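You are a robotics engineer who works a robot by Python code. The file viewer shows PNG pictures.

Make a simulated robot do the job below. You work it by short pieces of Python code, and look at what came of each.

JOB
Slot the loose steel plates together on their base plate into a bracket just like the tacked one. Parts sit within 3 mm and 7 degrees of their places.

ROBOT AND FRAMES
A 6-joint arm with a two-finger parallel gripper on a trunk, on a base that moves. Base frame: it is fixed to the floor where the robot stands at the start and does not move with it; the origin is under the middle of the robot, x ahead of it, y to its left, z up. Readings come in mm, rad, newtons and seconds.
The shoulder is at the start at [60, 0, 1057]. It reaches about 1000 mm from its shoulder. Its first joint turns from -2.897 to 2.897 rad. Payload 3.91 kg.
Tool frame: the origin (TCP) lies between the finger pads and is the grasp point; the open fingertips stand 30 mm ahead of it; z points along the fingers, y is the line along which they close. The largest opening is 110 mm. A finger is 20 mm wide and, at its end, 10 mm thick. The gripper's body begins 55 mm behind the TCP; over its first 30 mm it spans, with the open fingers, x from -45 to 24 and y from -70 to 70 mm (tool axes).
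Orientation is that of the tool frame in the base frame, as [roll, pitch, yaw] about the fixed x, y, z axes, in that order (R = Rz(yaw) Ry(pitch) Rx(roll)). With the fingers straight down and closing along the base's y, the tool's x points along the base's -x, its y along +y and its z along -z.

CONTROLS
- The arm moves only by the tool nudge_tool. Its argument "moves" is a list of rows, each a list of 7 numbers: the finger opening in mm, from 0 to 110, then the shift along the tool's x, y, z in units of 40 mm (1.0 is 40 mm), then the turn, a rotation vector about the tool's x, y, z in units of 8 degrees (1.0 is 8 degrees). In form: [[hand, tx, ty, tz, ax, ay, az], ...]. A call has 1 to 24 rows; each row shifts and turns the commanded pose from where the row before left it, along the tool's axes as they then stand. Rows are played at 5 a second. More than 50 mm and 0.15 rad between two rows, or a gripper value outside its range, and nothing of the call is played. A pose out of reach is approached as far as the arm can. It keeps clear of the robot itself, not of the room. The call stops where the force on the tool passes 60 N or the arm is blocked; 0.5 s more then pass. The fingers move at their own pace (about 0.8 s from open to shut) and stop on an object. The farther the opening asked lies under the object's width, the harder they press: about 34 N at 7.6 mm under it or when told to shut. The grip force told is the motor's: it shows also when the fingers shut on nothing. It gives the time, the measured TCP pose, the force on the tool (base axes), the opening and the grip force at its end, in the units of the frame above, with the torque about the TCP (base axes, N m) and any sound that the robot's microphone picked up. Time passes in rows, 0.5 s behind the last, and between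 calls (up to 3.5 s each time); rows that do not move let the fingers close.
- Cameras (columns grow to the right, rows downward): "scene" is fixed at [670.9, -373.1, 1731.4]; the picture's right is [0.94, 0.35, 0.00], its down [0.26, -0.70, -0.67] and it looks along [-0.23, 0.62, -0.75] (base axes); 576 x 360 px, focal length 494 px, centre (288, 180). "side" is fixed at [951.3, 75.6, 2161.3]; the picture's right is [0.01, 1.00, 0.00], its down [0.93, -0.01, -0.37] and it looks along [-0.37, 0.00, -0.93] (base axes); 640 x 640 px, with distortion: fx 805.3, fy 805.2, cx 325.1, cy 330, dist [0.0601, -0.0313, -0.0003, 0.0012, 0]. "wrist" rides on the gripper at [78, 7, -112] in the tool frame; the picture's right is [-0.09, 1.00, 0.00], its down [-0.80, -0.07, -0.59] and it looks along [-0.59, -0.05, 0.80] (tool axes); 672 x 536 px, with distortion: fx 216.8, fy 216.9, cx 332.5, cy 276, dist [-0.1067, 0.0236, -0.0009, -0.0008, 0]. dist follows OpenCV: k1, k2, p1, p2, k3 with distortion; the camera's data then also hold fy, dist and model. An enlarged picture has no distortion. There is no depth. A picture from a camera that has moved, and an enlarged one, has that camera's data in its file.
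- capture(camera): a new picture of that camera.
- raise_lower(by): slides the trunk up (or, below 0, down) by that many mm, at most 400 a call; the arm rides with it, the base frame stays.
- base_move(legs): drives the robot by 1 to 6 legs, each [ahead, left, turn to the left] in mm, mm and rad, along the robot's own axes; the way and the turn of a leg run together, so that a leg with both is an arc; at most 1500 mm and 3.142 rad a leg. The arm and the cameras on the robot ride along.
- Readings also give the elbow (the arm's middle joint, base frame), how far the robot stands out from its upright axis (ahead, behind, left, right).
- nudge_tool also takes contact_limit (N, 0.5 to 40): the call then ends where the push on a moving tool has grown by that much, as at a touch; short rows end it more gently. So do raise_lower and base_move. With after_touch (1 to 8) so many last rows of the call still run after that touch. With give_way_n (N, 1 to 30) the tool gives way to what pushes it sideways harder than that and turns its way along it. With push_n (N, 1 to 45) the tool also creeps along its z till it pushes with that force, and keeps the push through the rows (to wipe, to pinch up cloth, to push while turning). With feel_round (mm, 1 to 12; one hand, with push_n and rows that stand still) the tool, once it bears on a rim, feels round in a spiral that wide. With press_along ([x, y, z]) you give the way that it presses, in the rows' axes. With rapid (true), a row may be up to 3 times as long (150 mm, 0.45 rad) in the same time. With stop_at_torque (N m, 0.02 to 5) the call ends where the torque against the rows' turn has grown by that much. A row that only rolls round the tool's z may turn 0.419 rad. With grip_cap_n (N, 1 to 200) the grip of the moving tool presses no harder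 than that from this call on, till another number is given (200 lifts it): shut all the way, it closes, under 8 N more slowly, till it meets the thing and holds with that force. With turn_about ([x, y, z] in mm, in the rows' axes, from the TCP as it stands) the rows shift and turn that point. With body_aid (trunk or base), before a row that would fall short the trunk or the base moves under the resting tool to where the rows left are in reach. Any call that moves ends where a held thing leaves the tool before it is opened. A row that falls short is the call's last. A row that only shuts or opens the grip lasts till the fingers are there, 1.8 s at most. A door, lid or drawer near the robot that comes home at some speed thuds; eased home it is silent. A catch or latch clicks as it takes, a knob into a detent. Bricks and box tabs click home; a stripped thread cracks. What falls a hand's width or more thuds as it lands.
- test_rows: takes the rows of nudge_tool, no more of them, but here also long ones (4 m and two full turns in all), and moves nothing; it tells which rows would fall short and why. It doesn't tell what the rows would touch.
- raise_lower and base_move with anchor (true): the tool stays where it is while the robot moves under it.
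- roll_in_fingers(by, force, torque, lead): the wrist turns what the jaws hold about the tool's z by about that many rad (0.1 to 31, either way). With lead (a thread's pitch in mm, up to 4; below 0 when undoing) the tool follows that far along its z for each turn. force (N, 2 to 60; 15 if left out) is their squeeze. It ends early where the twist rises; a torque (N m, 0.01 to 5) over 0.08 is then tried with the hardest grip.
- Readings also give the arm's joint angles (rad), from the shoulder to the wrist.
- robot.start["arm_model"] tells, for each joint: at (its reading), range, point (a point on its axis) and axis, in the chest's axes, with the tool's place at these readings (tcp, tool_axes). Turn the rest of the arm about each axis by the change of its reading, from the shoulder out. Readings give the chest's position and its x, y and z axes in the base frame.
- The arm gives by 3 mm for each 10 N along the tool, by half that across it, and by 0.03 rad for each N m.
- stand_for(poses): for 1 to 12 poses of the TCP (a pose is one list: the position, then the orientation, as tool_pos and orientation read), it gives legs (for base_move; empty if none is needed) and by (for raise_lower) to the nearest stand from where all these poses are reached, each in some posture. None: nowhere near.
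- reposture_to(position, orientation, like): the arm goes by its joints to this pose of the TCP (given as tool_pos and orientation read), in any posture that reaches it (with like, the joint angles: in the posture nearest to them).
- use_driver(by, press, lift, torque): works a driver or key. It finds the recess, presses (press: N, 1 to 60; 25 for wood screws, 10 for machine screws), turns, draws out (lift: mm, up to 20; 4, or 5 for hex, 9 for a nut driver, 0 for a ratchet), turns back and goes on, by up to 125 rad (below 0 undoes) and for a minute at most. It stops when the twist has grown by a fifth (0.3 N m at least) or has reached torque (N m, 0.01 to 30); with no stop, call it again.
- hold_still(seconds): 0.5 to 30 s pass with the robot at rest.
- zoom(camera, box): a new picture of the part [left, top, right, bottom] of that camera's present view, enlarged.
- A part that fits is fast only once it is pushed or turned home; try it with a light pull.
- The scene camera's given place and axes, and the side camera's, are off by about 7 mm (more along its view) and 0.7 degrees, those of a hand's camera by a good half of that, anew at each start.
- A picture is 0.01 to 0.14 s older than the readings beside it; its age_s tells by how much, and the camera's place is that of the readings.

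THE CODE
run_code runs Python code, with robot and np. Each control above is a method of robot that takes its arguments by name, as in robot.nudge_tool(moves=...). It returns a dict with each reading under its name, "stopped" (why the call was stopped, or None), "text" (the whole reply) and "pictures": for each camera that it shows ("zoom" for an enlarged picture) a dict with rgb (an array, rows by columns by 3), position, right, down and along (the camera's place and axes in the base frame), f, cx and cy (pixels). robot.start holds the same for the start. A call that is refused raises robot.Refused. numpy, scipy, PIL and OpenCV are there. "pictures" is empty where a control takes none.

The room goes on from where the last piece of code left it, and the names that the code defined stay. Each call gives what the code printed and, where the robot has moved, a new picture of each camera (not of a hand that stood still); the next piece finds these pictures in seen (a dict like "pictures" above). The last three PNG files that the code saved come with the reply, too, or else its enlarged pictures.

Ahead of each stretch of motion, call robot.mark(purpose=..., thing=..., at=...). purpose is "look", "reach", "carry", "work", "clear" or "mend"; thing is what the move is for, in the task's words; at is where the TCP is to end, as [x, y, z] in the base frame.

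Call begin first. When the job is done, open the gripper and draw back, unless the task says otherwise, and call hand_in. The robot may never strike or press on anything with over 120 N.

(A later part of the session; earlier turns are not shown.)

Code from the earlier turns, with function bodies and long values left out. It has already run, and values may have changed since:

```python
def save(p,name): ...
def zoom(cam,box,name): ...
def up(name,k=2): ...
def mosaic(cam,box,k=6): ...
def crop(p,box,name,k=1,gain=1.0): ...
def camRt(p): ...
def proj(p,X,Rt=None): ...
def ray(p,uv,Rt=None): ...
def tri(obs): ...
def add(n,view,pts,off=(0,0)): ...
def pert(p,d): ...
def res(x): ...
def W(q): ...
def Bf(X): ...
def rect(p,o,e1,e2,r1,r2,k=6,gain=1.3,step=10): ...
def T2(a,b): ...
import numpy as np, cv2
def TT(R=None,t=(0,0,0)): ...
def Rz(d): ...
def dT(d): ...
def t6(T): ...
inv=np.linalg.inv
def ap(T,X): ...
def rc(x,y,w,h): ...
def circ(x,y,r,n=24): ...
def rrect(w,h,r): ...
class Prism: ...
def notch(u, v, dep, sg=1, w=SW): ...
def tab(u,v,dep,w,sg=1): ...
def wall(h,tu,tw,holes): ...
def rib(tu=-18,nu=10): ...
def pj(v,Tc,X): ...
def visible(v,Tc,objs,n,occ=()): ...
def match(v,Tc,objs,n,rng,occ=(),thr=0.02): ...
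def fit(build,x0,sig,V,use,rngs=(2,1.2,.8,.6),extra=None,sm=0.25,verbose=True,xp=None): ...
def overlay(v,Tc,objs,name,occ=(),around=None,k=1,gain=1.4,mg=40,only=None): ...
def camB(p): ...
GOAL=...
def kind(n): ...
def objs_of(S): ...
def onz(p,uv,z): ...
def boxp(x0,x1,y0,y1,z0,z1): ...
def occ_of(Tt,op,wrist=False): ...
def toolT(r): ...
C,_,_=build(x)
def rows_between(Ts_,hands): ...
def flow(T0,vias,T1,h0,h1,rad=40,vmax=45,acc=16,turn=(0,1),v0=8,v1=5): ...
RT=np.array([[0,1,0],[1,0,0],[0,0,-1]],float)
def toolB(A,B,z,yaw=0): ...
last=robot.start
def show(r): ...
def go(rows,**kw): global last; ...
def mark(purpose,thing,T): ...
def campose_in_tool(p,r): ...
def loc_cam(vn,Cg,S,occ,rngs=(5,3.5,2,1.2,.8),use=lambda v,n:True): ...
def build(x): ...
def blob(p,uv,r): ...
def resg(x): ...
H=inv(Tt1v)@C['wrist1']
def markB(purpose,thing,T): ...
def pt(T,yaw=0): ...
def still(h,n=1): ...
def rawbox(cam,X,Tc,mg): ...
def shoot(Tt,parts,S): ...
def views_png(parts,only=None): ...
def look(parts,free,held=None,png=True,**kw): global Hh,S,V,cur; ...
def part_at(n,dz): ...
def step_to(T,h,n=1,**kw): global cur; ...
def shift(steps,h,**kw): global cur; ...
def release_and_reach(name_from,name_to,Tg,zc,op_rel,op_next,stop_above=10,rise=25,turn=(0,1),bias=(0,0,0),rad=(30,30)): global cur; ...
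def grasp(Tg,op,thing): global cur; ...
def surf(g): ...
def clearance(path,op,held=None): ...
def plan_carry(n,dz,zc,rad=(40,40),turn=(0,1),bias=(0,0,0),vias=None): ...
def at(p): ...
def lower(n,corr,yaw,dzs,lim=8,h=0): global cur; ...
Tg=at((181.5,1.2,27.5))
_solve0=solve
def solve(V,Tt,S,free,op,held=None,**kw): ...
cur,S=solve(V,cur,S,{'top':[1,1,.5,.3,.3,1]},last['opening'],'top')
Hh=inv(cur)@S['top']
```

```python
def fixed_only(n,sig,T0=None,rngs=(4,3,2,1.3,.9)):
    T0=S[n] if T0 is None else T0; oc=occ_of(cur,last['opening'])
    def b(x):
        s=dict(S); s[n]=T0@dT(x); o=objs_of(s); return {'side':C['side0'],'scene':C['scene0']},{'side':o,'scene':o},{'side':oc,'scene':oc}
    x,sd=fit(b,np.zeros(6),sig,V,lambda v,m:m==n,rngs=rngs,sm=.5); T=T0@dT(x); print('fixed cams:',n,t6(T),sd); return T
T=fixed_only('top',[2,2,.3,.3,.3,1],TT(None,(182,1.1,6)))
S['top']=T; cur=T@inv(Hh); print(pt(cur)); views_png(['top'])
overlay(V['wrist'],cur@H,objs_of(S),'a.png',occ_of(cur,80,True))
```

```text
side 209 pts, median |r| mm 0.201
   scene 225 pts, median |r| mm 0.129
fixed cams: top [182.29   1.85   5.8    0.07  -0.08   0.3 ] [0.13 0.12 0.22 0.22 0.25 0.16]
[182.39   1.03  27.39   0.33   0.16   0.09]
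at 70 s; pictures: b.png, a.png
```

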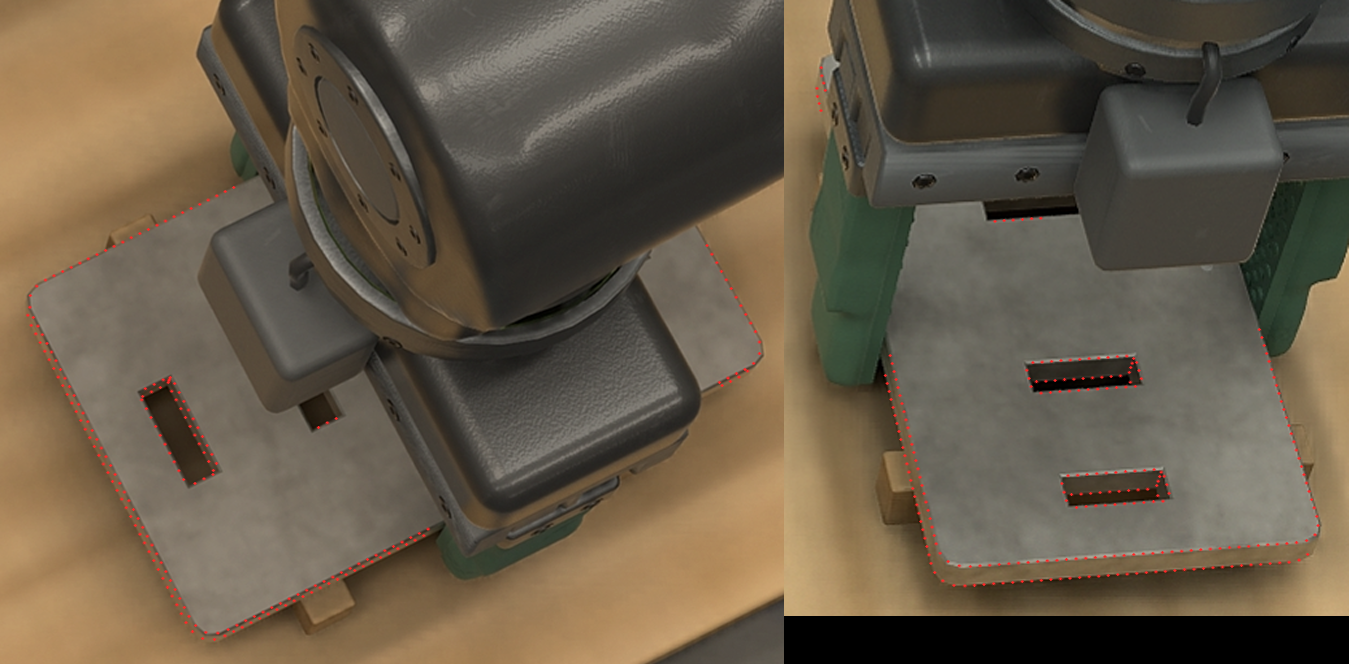

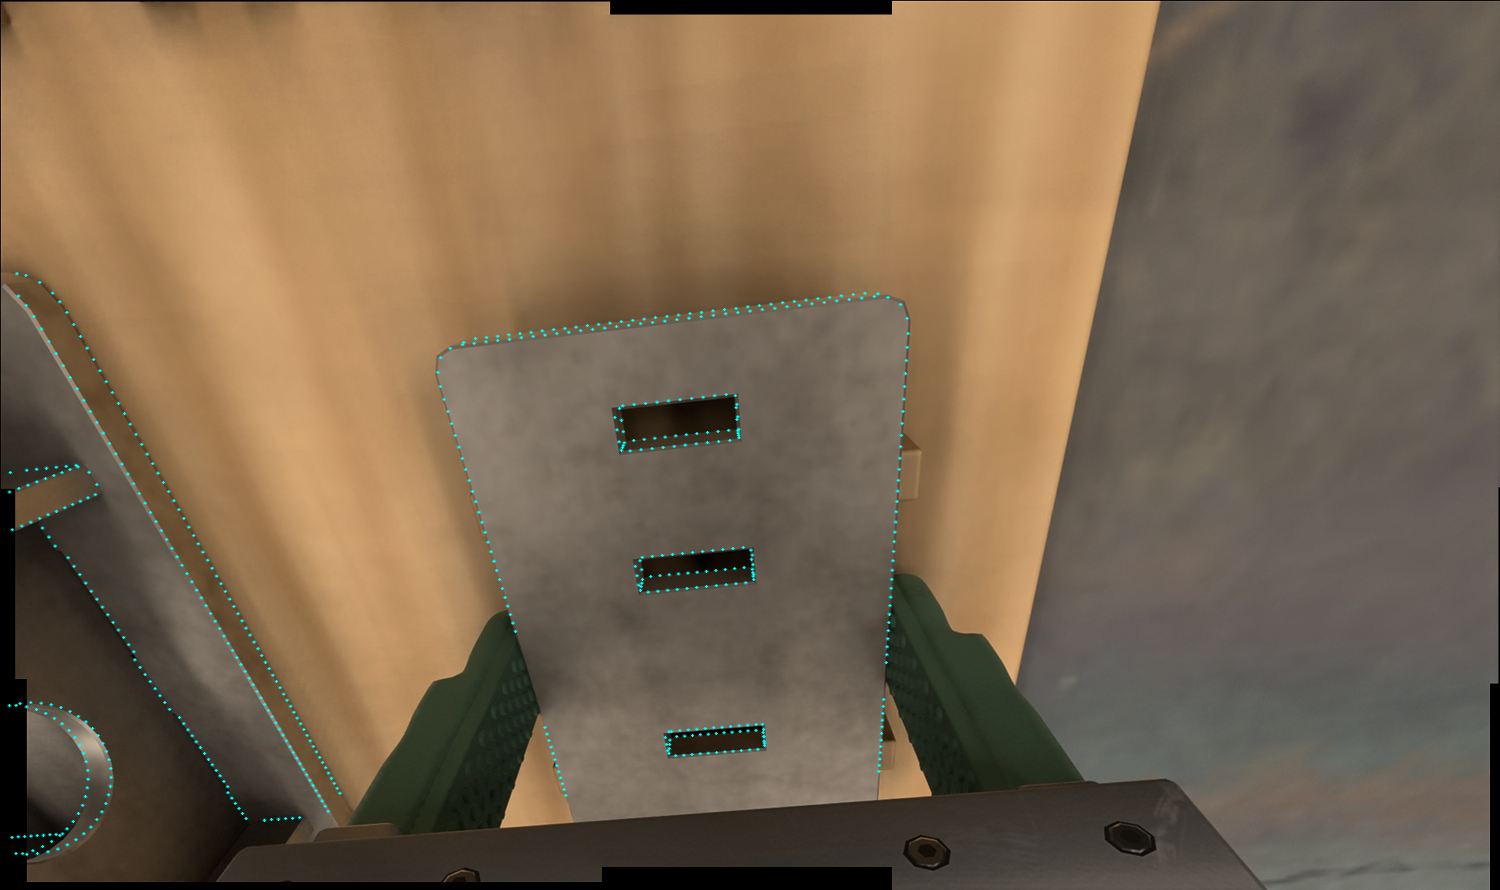

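```python
rows,Th,cl=plan_carry('top',13.5,cur[2,3]+99,rad=(55,14),bias=(-1,.8,0))
markB('carry','steel top plate',part_at('top',0))
r=go(rows); cur=Th; S['top']=cur@Hh
look(['top','base','tall'],{'top':[1,1,1,1,.5,.5]},'top')
T=fixed_only('top',[2,2,2,1,1,1])
```

```text
[182.   2.  16.   0.] (40, '')
[182.   2.  36.   0.] (40, '')
[181.   2.  67.   0.] (40, '')
[162.   2.  96.   0.] (40, '')
[128.   2. 105.   0.] (40, '')
[ 92.   1. 105.   0.] (27, 'tall')
[ 57.   1. 105.   0.] (27, 'tall')
[ 28.   1. 104.   0.] (27, 'tie')
[18.  1. 91.  0.] (14, 'rib2')
[18.  1. 84.  0.] (6, 'rib2')
t 72.1 stop None pos [530.3, 170.3, 977.2] [3.139, -0.001, 2.0] F [0.2, 0.2, -5.8] M [0.0, -0.03, 0.01] op 79.7 g 33.2
   wrist 732 pts, median |r| mm 0.184
   side 1162 pts, median |r| mm 0.227
   scene 1535 pts, median |r| mm 0.206
   top [19.15  1.45 81.73  0.29 -0.41 -0.34] +- [0.1  0.1  0.21 0.22 0.31 0.1 ]
tool expected [ 17.62   0.21 105.09   0.26   0.24  -0.21] 
     seen     [ 19.24   0.69 103.12   0.21   0.15  -0.44] 
     reading  [ 19.55  -0.23 103.9    0.06  -0.15  -0.56] 
     cam read [ 20.86   1.54 103.86   0.09  -0.09  -0.45]
in hand [ -0.04   0.68 -21.39   0.08  -0.55   0.1 ]
   side 249 pts, median |r| mm 0.238
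   scene 216 pts, median |r| mm 0.179
fixed cams: top [19.21  1.32 81.67  0.06 -0.53 -0.27] [0.13 0.13 0.35 0.3  0.45 0.14]
at 72 s; pictures: scene, wrist, side, a.png, b.png
```

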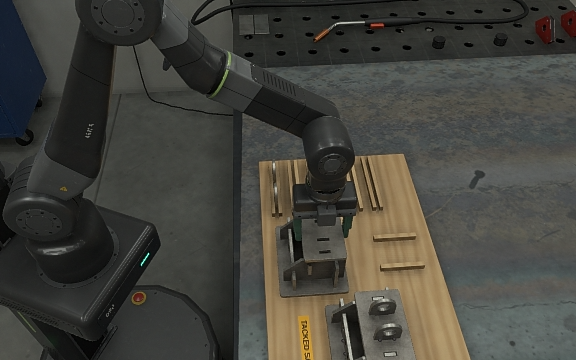

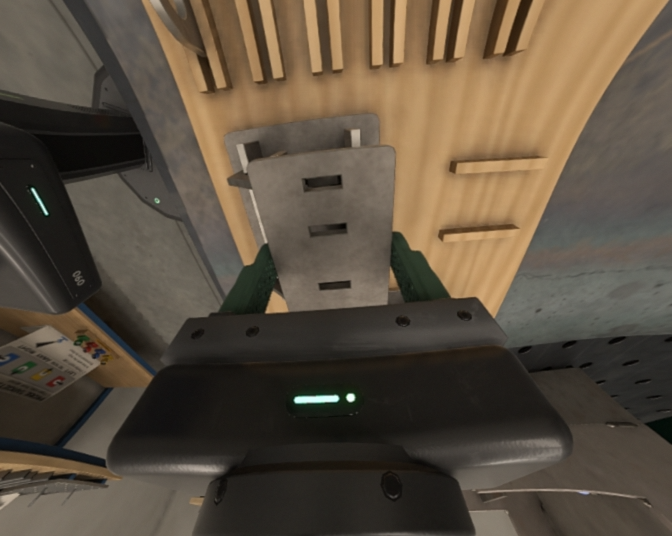

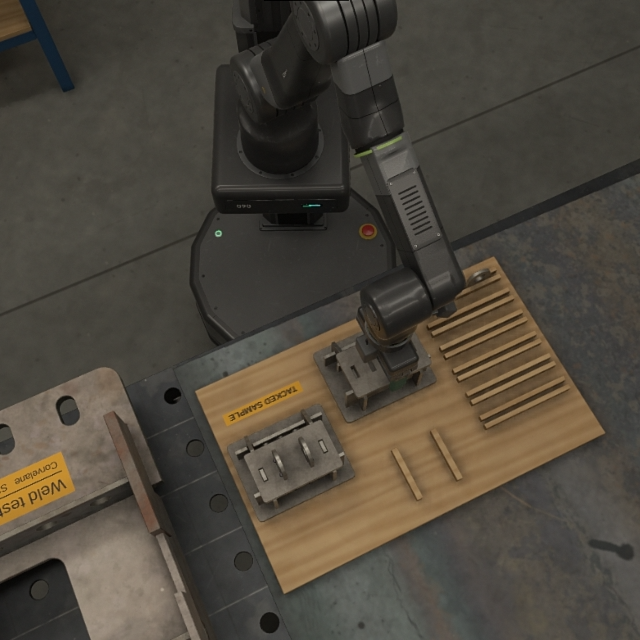

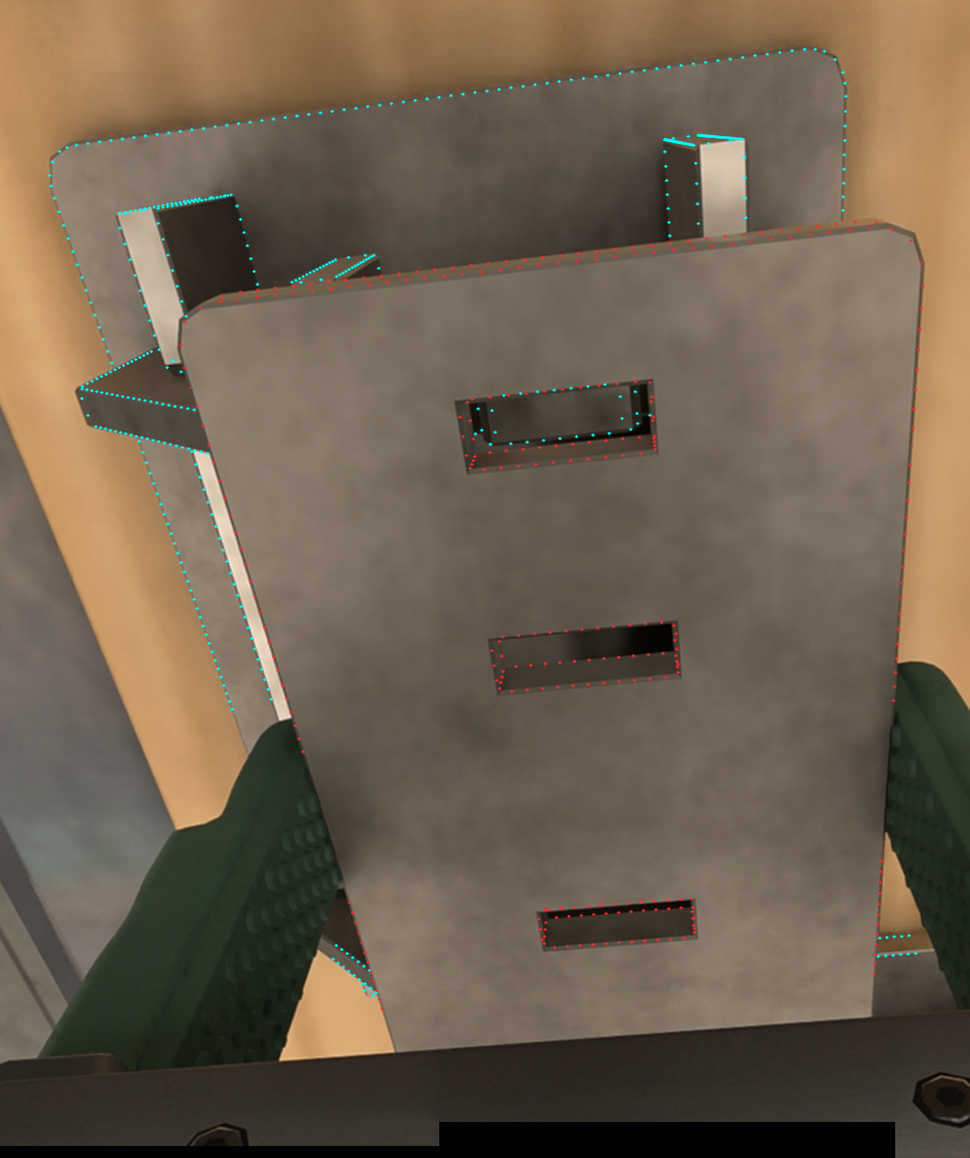

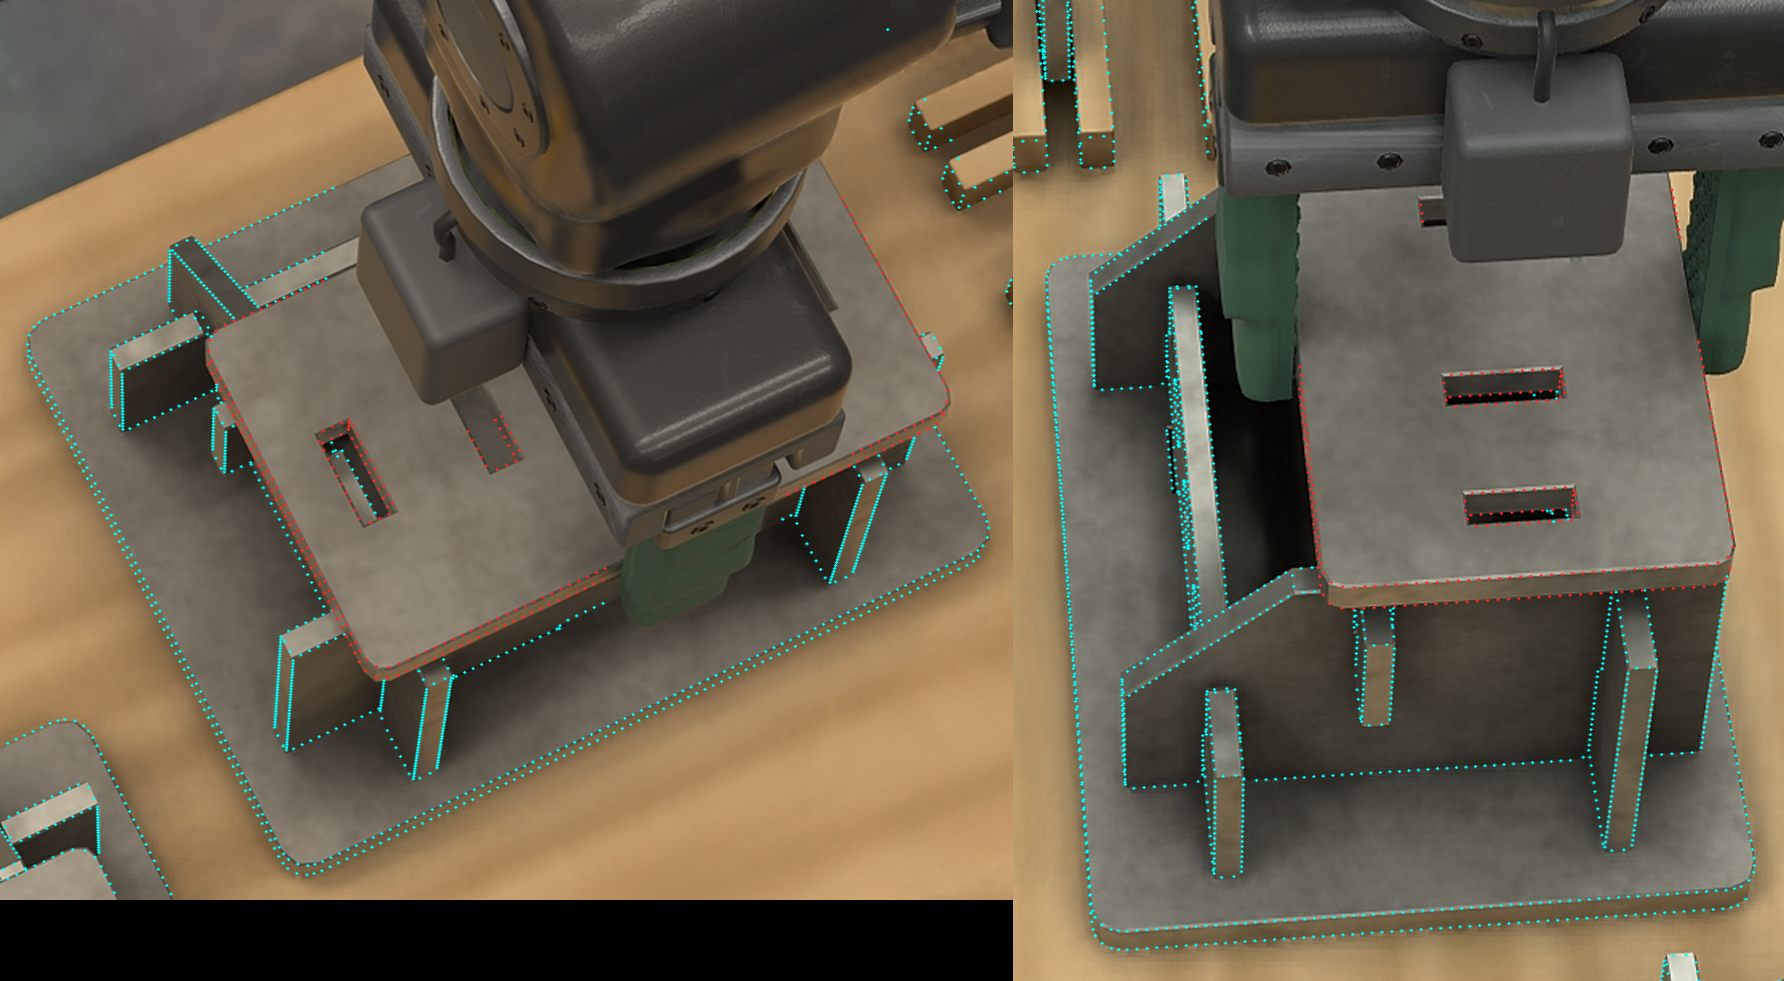

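```python
r=lower('top',(-.6,-1.15),.2,[1.5,1.5,2.5,3,3,2.7],lim=10)
look(['top','base','tall'],{'top':[1,1,1,1,.5,.5],'rib2':[1,1,.3,.3,1,.5],'rib1':[1,1,.3,.3,1,.5]},'top')
T=fixed_only('top',[2,2,2,1,1,1])
```

```text
t 73.8 stop None pos [529.2, 169.1, 964.7] [3.141, -0.004, 2.001] F [-0.1, 0.1, -4.0] M [-0.15, 0.03, -0.02] op 79.7 g 33.0
went -12.5 of -14.2
   wrist 729 pts, median |r| mm 0.179
   side 1123 pts, median |r| mm 0.221
   scene 1403 pts, median |r| mm 0.197
   top [18.17  0.01 69.85  0.34 -0.51 -0.25] +- [0.1  0.1  0.23 0.23 0.32 0.1 ]
   rib2 [ 0.98 50.17  0.11 -0.1  -0.09 -0.45] +- [0.2  0.15 0.23 0.2  0.24 0.13]
   rib1 [  0.73 -49.73  -0.01  -0.05  -0.12  -0.31] +- [0.15 0.14 0.21 0.18 0.17 0.11]
tool expected [18.64 -0.46 90.62  0.21  0.15 -0.24] 
     seen     [18.32 -0.92 90.95  0.25  0.18 -0.4 ] 
     reading  [18.05 -0.85 91.4   0.23 -0.03 -0.5 ] 
     cam read [17.99 -1.23 91.31  0.07  0.04 -0.37]
in hand [ -0.09   0.84 -21.1    0.09  -0.69   0.15]
   side 233 pts, median |r| mm 0.241
   scene 191 pts, median |r| mm 0.182
fixed cams: top [18.24 -0.14 69.82  0.12 -0.65 -0.22] [0.15 0.13 0.37 0.31 0.46 0.15]
at 74 s; pictures: scene, wrist, side, a.png, b.png
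```

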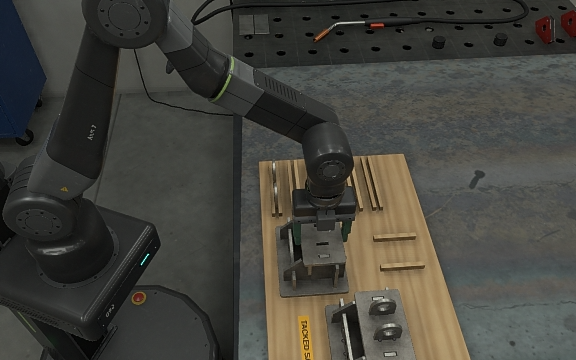

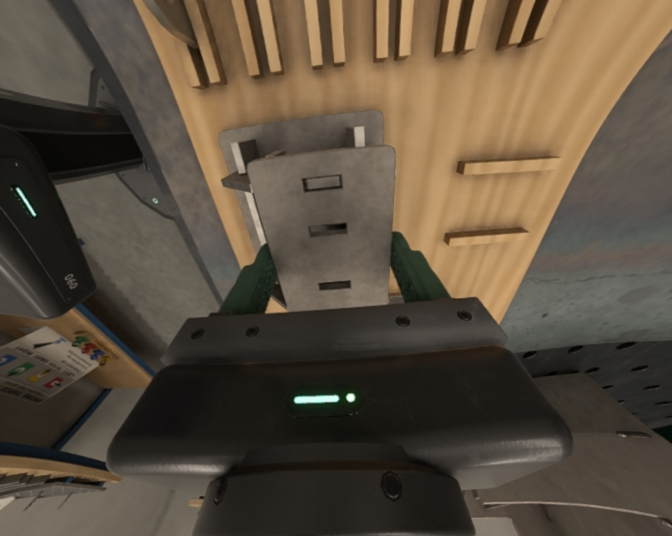

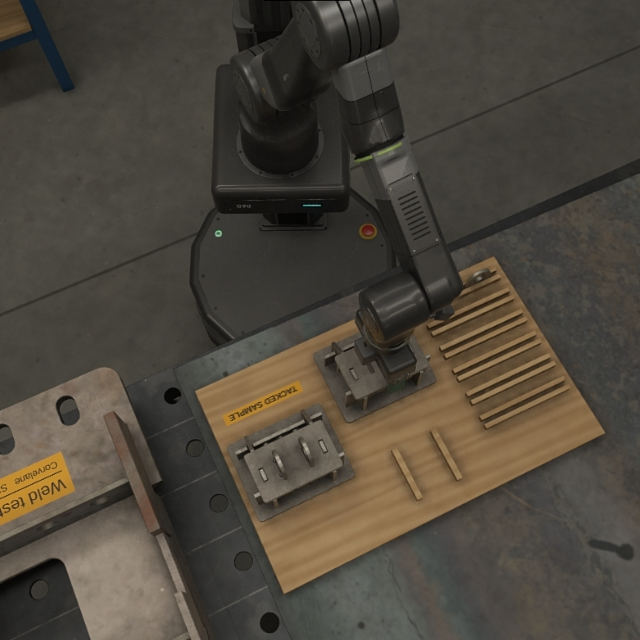

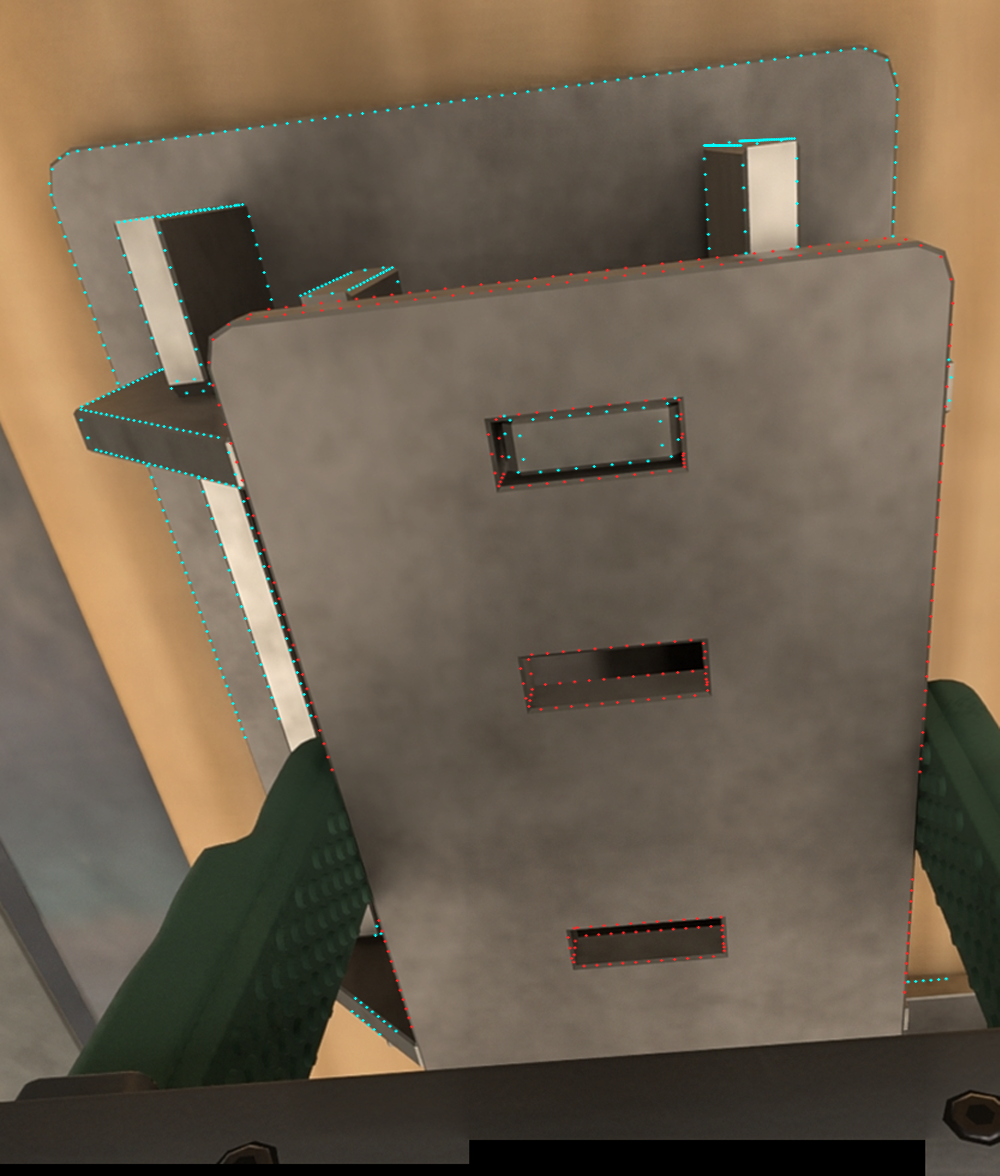

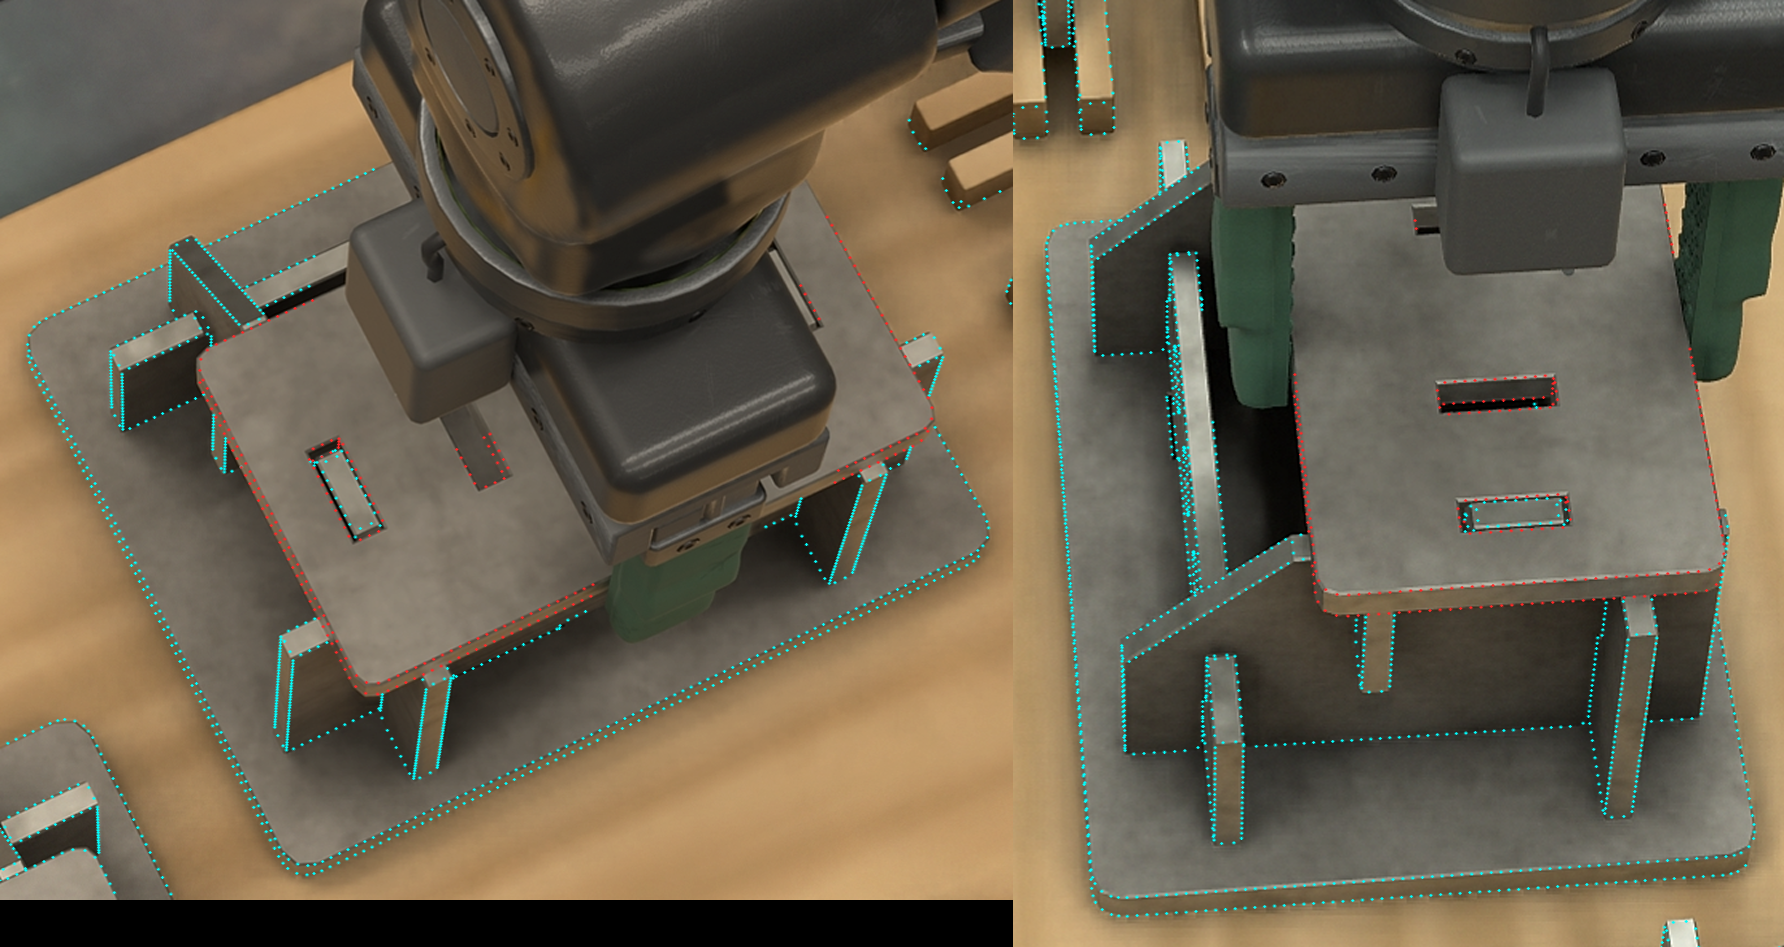

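```python
S['top']=TT(Rz(-.2),(18.2,0,70))
Tg=toolB(-61.8,158.2,38)
r=release_and_reach('steel top plate','first steel lug',Tg,130,98,26,rise=28,rad=(11,40),stop_above=12)
look(['lug1','top','base'],{'top':[1,1,.5,.5,.5,.5]})
```

```text
t 75.3 stop None pos [527.0, 168.2, 993.1] [-3.14, -0.002, 2.001] F [-0.3, -0.5, 0.4] M [0.02, 0.02, 0.02] op 97.8 g 0.1
[[18.0, -1.0, 119.0], [14.0, 8.0, 130.0], [0.0, 35.0, 130.0], [-19.0, 73.0, 130.0], [-39.0, 112.0, 130.0], [-57.0, 149.0, 120.0], [-62.0, 158.0, 85.0], [-62.0, 158.0, 61.0], [-62.0, 158.0, 50.0]]
t 77.2 stop None pos [389.0, 277.5, 923.8] [-3.141, 0.007, 2.016] F [0.0, -0.1, -0.2] M [-0.01, 0.02, 0.02] op 25.9 g 0.0
   wrist 936 pts, median |r| mm 0.158
   side 1895 pts, median |r| mm 0.232
   scene 2392 pts, median |r| mm 0.188
   top [18.1  -0.07 69.71  0.14 -0.14 -0.26] +- [0.07 0.1  0.18 0.13 0.27 0.09]
tool expected [-61.8 158.2  50.    0.    0.    0. ] 
     seen     [-63.53 156.96  48.64  -0.23   0.01   0.52] 
     reading  [-62.79 156.86  50.5   -0.4    0.03   0.36] 
     cam read [-62.94 158.13  50.27  -0.41   0.04   0.49]
at 77 s; pictures: scene, wrist, side, a.png, b.png
```

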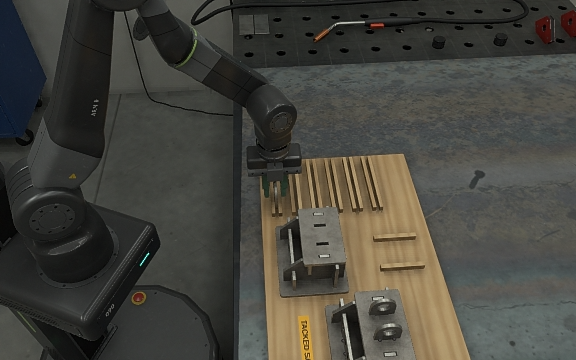

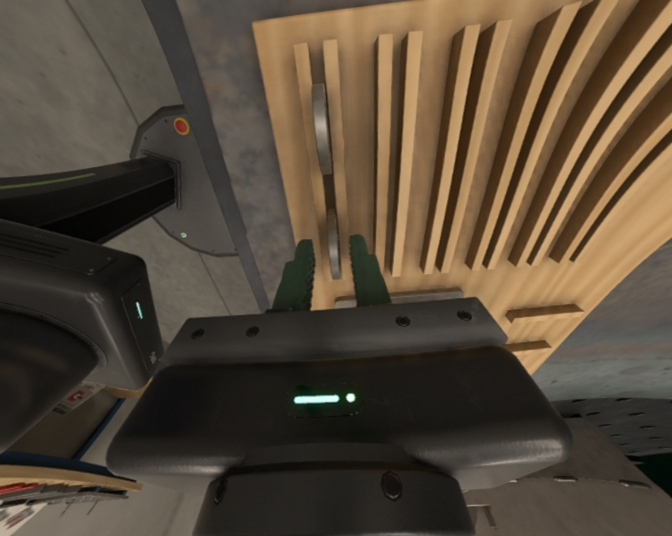

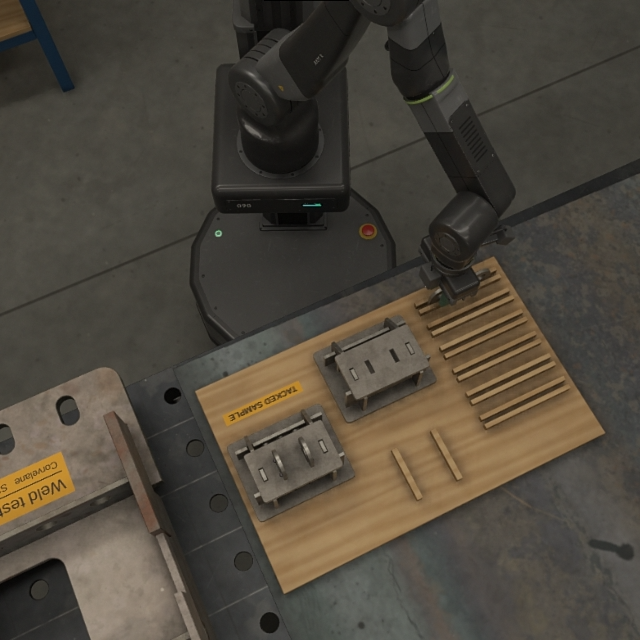

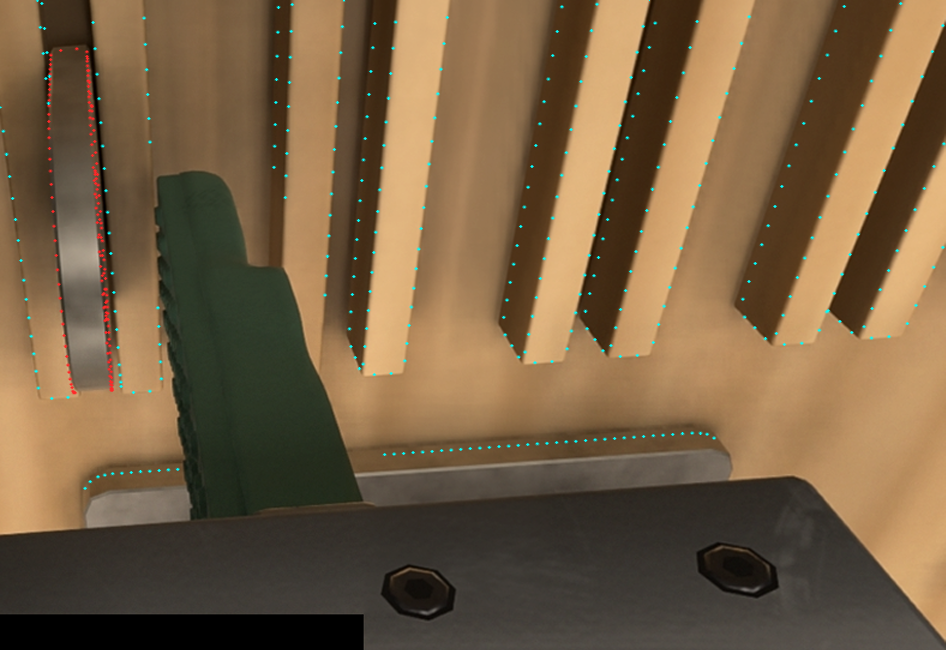

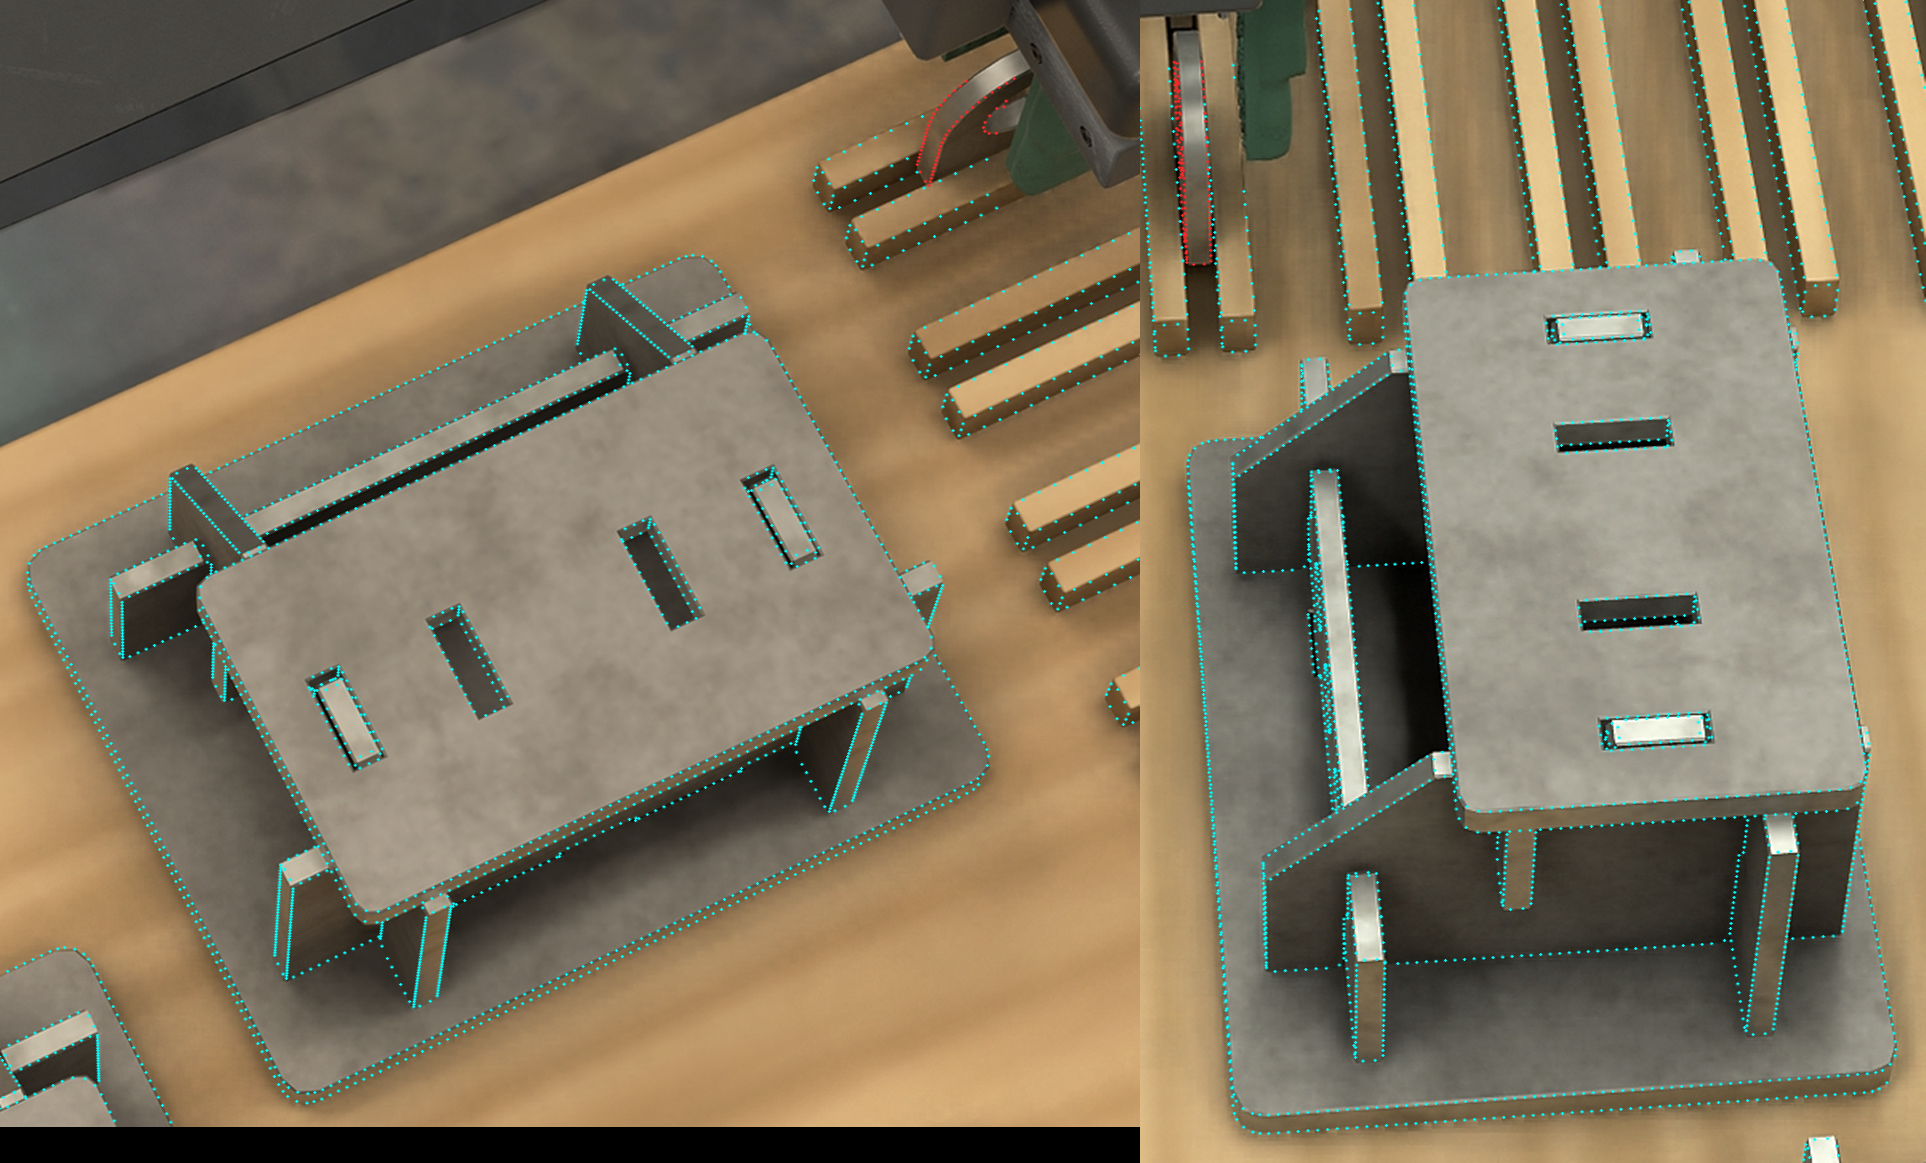

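```python
Tg=at((-62.0,158.1,38)); Tg[:3,:3]=Rz(-.3)@Tg[:3,:3]
r=grasp(Tg,26,'first steel lug')
look(['lug1','rail0','rail3'],{'lug1':[1.5,.7,.3,.3,1,1]},'lug1',png=False)
assert 4<last['opening']<8 and abs(last['contact_force'][2])<5
GOAL['lug1']=TT(Rz(89.8),(18.0,-22.05,78)); GOAL['lug2']=TT(Rz(89.8),(18.2,21.95,78))
rows,Th,cl=plan_carry('lug1',12.5,cur[2,3]+108,rad=(50,13),turn=(.15,.92))
assert min(c[0] for c in cl[3:-2])>=12 and len(rows)<=24
markB('carry','first steel lug',part_at('lug1',0))
r=go(rows); cur=Th; S['lug1']=cur@Hh
look(['lug1','top'],{'lug1':[1,1,1,.7,.5,.5]},'lug1')
```

```text
t 78.9 stop None pos [389.3, 279.9, 912.7] [3.134, 0.004, 2.007] F [0.0, 0.3, -0.2] M [0.01, 0.0, 0.02] op 5.9 g 33.9
   wrist 869 pts, median |r| mm 0.162
   side 944 pts, median |r| mm 0.247
   scene 1104 pts, median |r| mm 0.175
   lug1 [-61.3  158.37  -1.83   0.02  -0.32  -0.56] +- [0.18 0.28 0.29 0.3  0.35 0.35]
tool expected [-62.   158.1   38.    -0.23   0.01   0.22] 
     seen     [-61.63 158.27  37.3   -0.25  -0.43   0.1 ] 
     reading  [-61.5  158.9   39.4   -0.23  -0.43  -0.16] 
     cam read [-59.78 159.04  39.11  -0.62  -0.36  -0.13]
in hand [  0.03   0.28 -39.13   0.27   0.11  -0.66]
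[-61. 158.   9.  -1.] (1, 'rail1')
[-61. 158.  32.  -1.] (4, 'rail1')
[-61. 158.  62.   2.] (29, 'rail0')
[-60. 154.  82.  10.] (40, '')
[-55. 145.  96.  18.] (40, '')
[-49. 131. 104.  26.] (40, '')
[-42. 115. 106.  34.] (40, '')
[-35.  99. 106.  43.] (33, 'top')
[-28.  82. 106.  51.] (24, 'top')
[-21.  66. 106.  59.] (22, 'top')
[-14.  50. 106.  67.] (22, 'top')
[ -7.  34. 106.  75.] (22, 'top')
[  1.  18. 106.  84.] (22, 'top')
[ 11.  -6. 106.  90.] (22, 'top')
[ 18. -21.  99.  90.] (15, 'top')
[ 18. -22.  90.  90.] (6, 'top')
t 82.5 stop None pos [538.9, 149.6, 1002.6] [3.139, -0.004, -2.698] F [-0.5, -0.5, -0.9] M [-0.03, -0.05, 0.02] op 5.9 g 34.0
   wrist 3484 pts, median |r| mm 0.199
   side 858 pts, median |r| mm 0.248
   scene 690 pts, median |r| mm 0.185
   lug1 [ 18.16 -21.87  89.03  -0.1    0.74  -0.4 ] +- [0.21 0.21 0.51 0.59 0.34 0.4 ]
tool expected [ 18.09 -22.15 129.63   0.11  -0.27   0.46] 
     seen     [ 17.99 -21.9  128.96  -0.02   0.3    0.35] 
     reading  [ 18.54 -22.63 129.3    0.15   0.23   0.27] 
     cam read [ 17.88 -21.72 128.42   0.24   0.33   0.38]
in hand [  0.05  -0.38 -39.93   0.45   0.07  -0.74]
at 83 s; pictures: scene, wrist, side, a.png, b.png
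```

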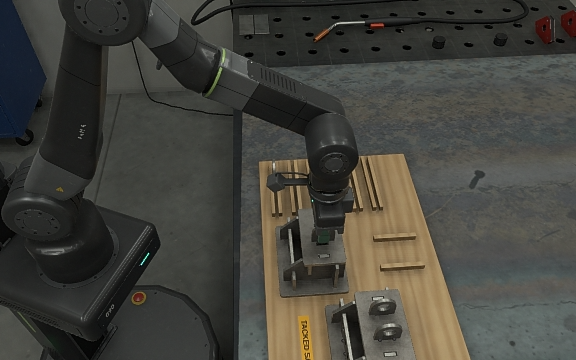

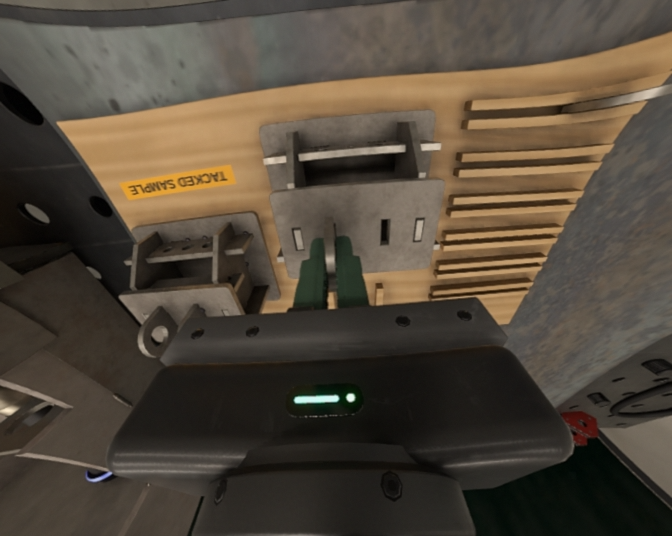

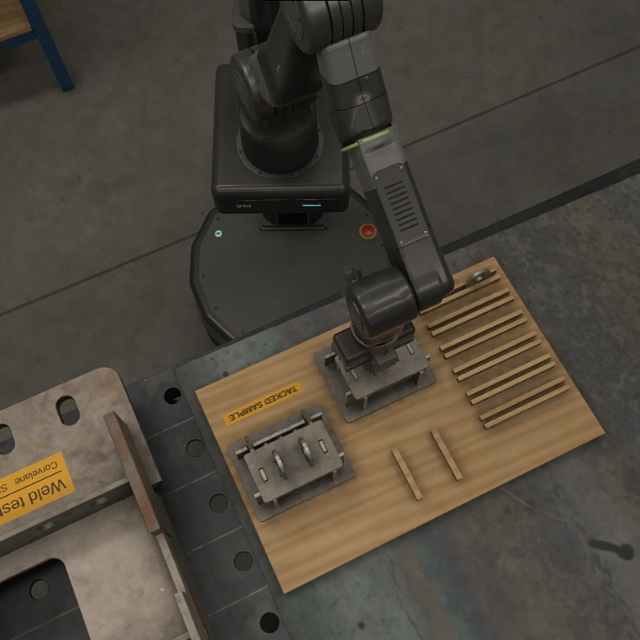

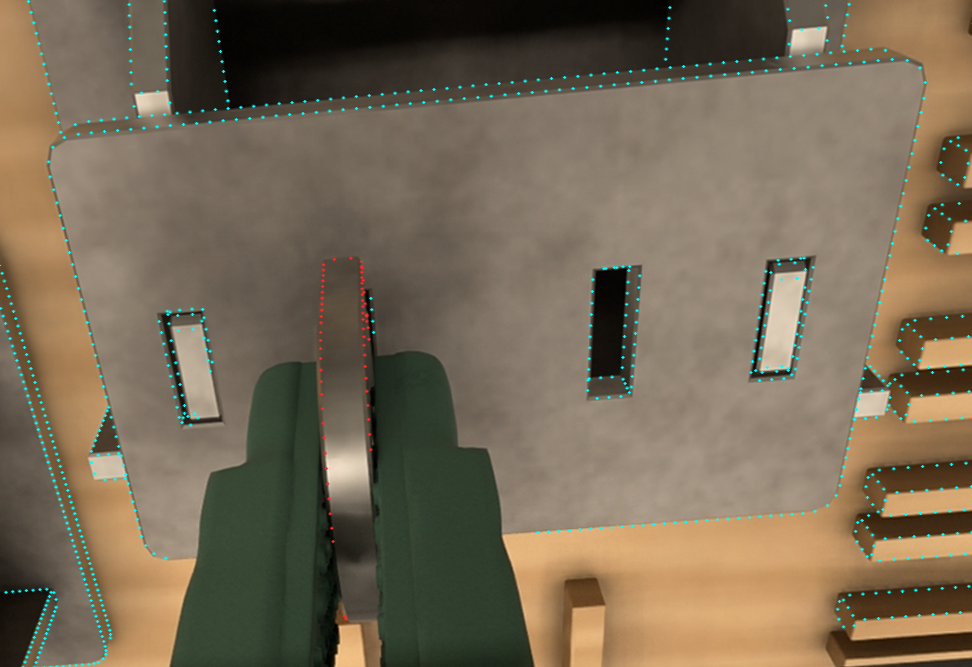

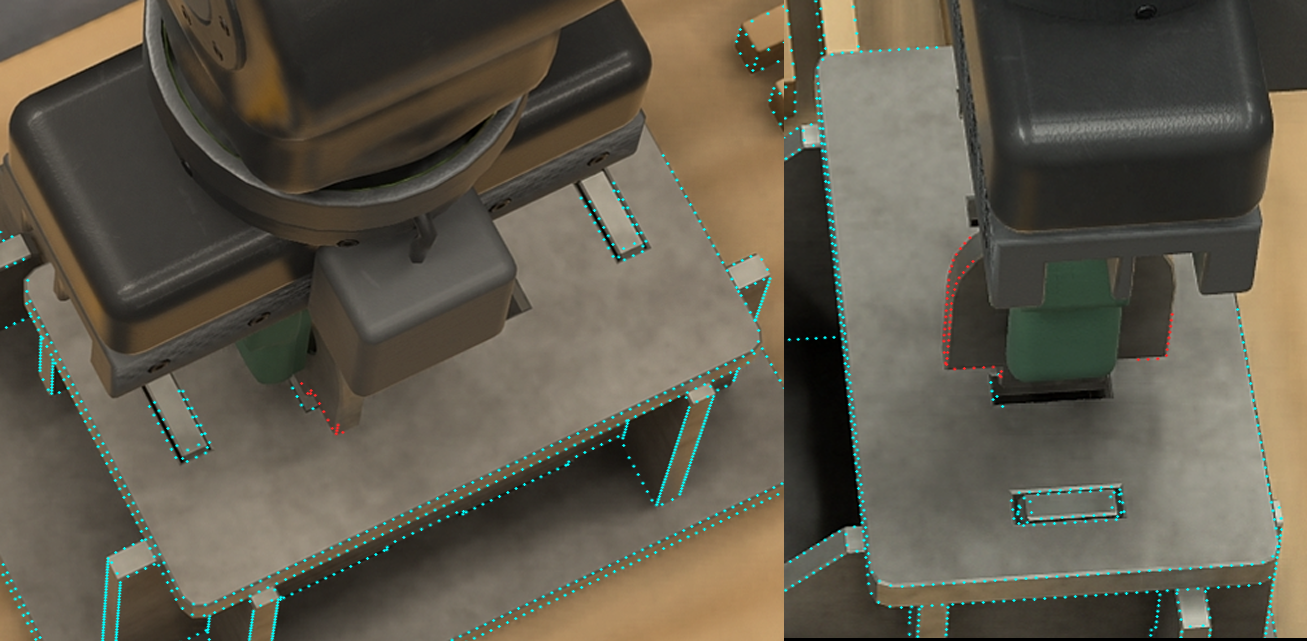

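```python
r=lower('lug1',(-.1,-.15),0,[2,2.5,3,3,2.7],lim=6)
look(['lug1','top'],{'lug1':[1,1,1,.7,.5,.5],'top':[1,1,.5,.5,.5,.5]},'lug1')
```

```text
t 84.0 stop None pos [538.0, 150.7, 991.5] [3.137, 0.0, -2.697] F [0.7, 1.3, 2.6] M [0.06, -0.07, 0.0] op 5.9 g 34.3
went -11.100000000000023 of -13.2
   wrist 3212 pts, median |r| mm 0.208
   side 830 pts, median |r| mm 0.244
   scene 667 pts, median |r| mm 0.191
   lug1 [ 18.39 -22.26  77.53   0.04   0.58  -0.24] +- [0.22 0.23 0.57 0.6  0.37 0.41]
   top [18.09 -0.04 69.54  0.01 -0.09 -0.2 ] +- [0.08 0.09 0.16 0.14 0.25 0.08]
tool expected [ 17.89 -22.05 117.86  -0.02   0.3    0.35] 
     seen     [ 17.85 -22.31 117.5    0.01   0.06   0.31] 
     reading  [ 18.2  -21.25 118.2    0.26   0.     0.32] 
     cam read [ 18.45 -23.88 117.76   0.29  -0.14   0.3 ]
in hand [  0.05  -0.58 -39.96   0.52  -0.04  -0.55]
at 84 s; pictures: scene, wrist, side, a.png, b.png
```

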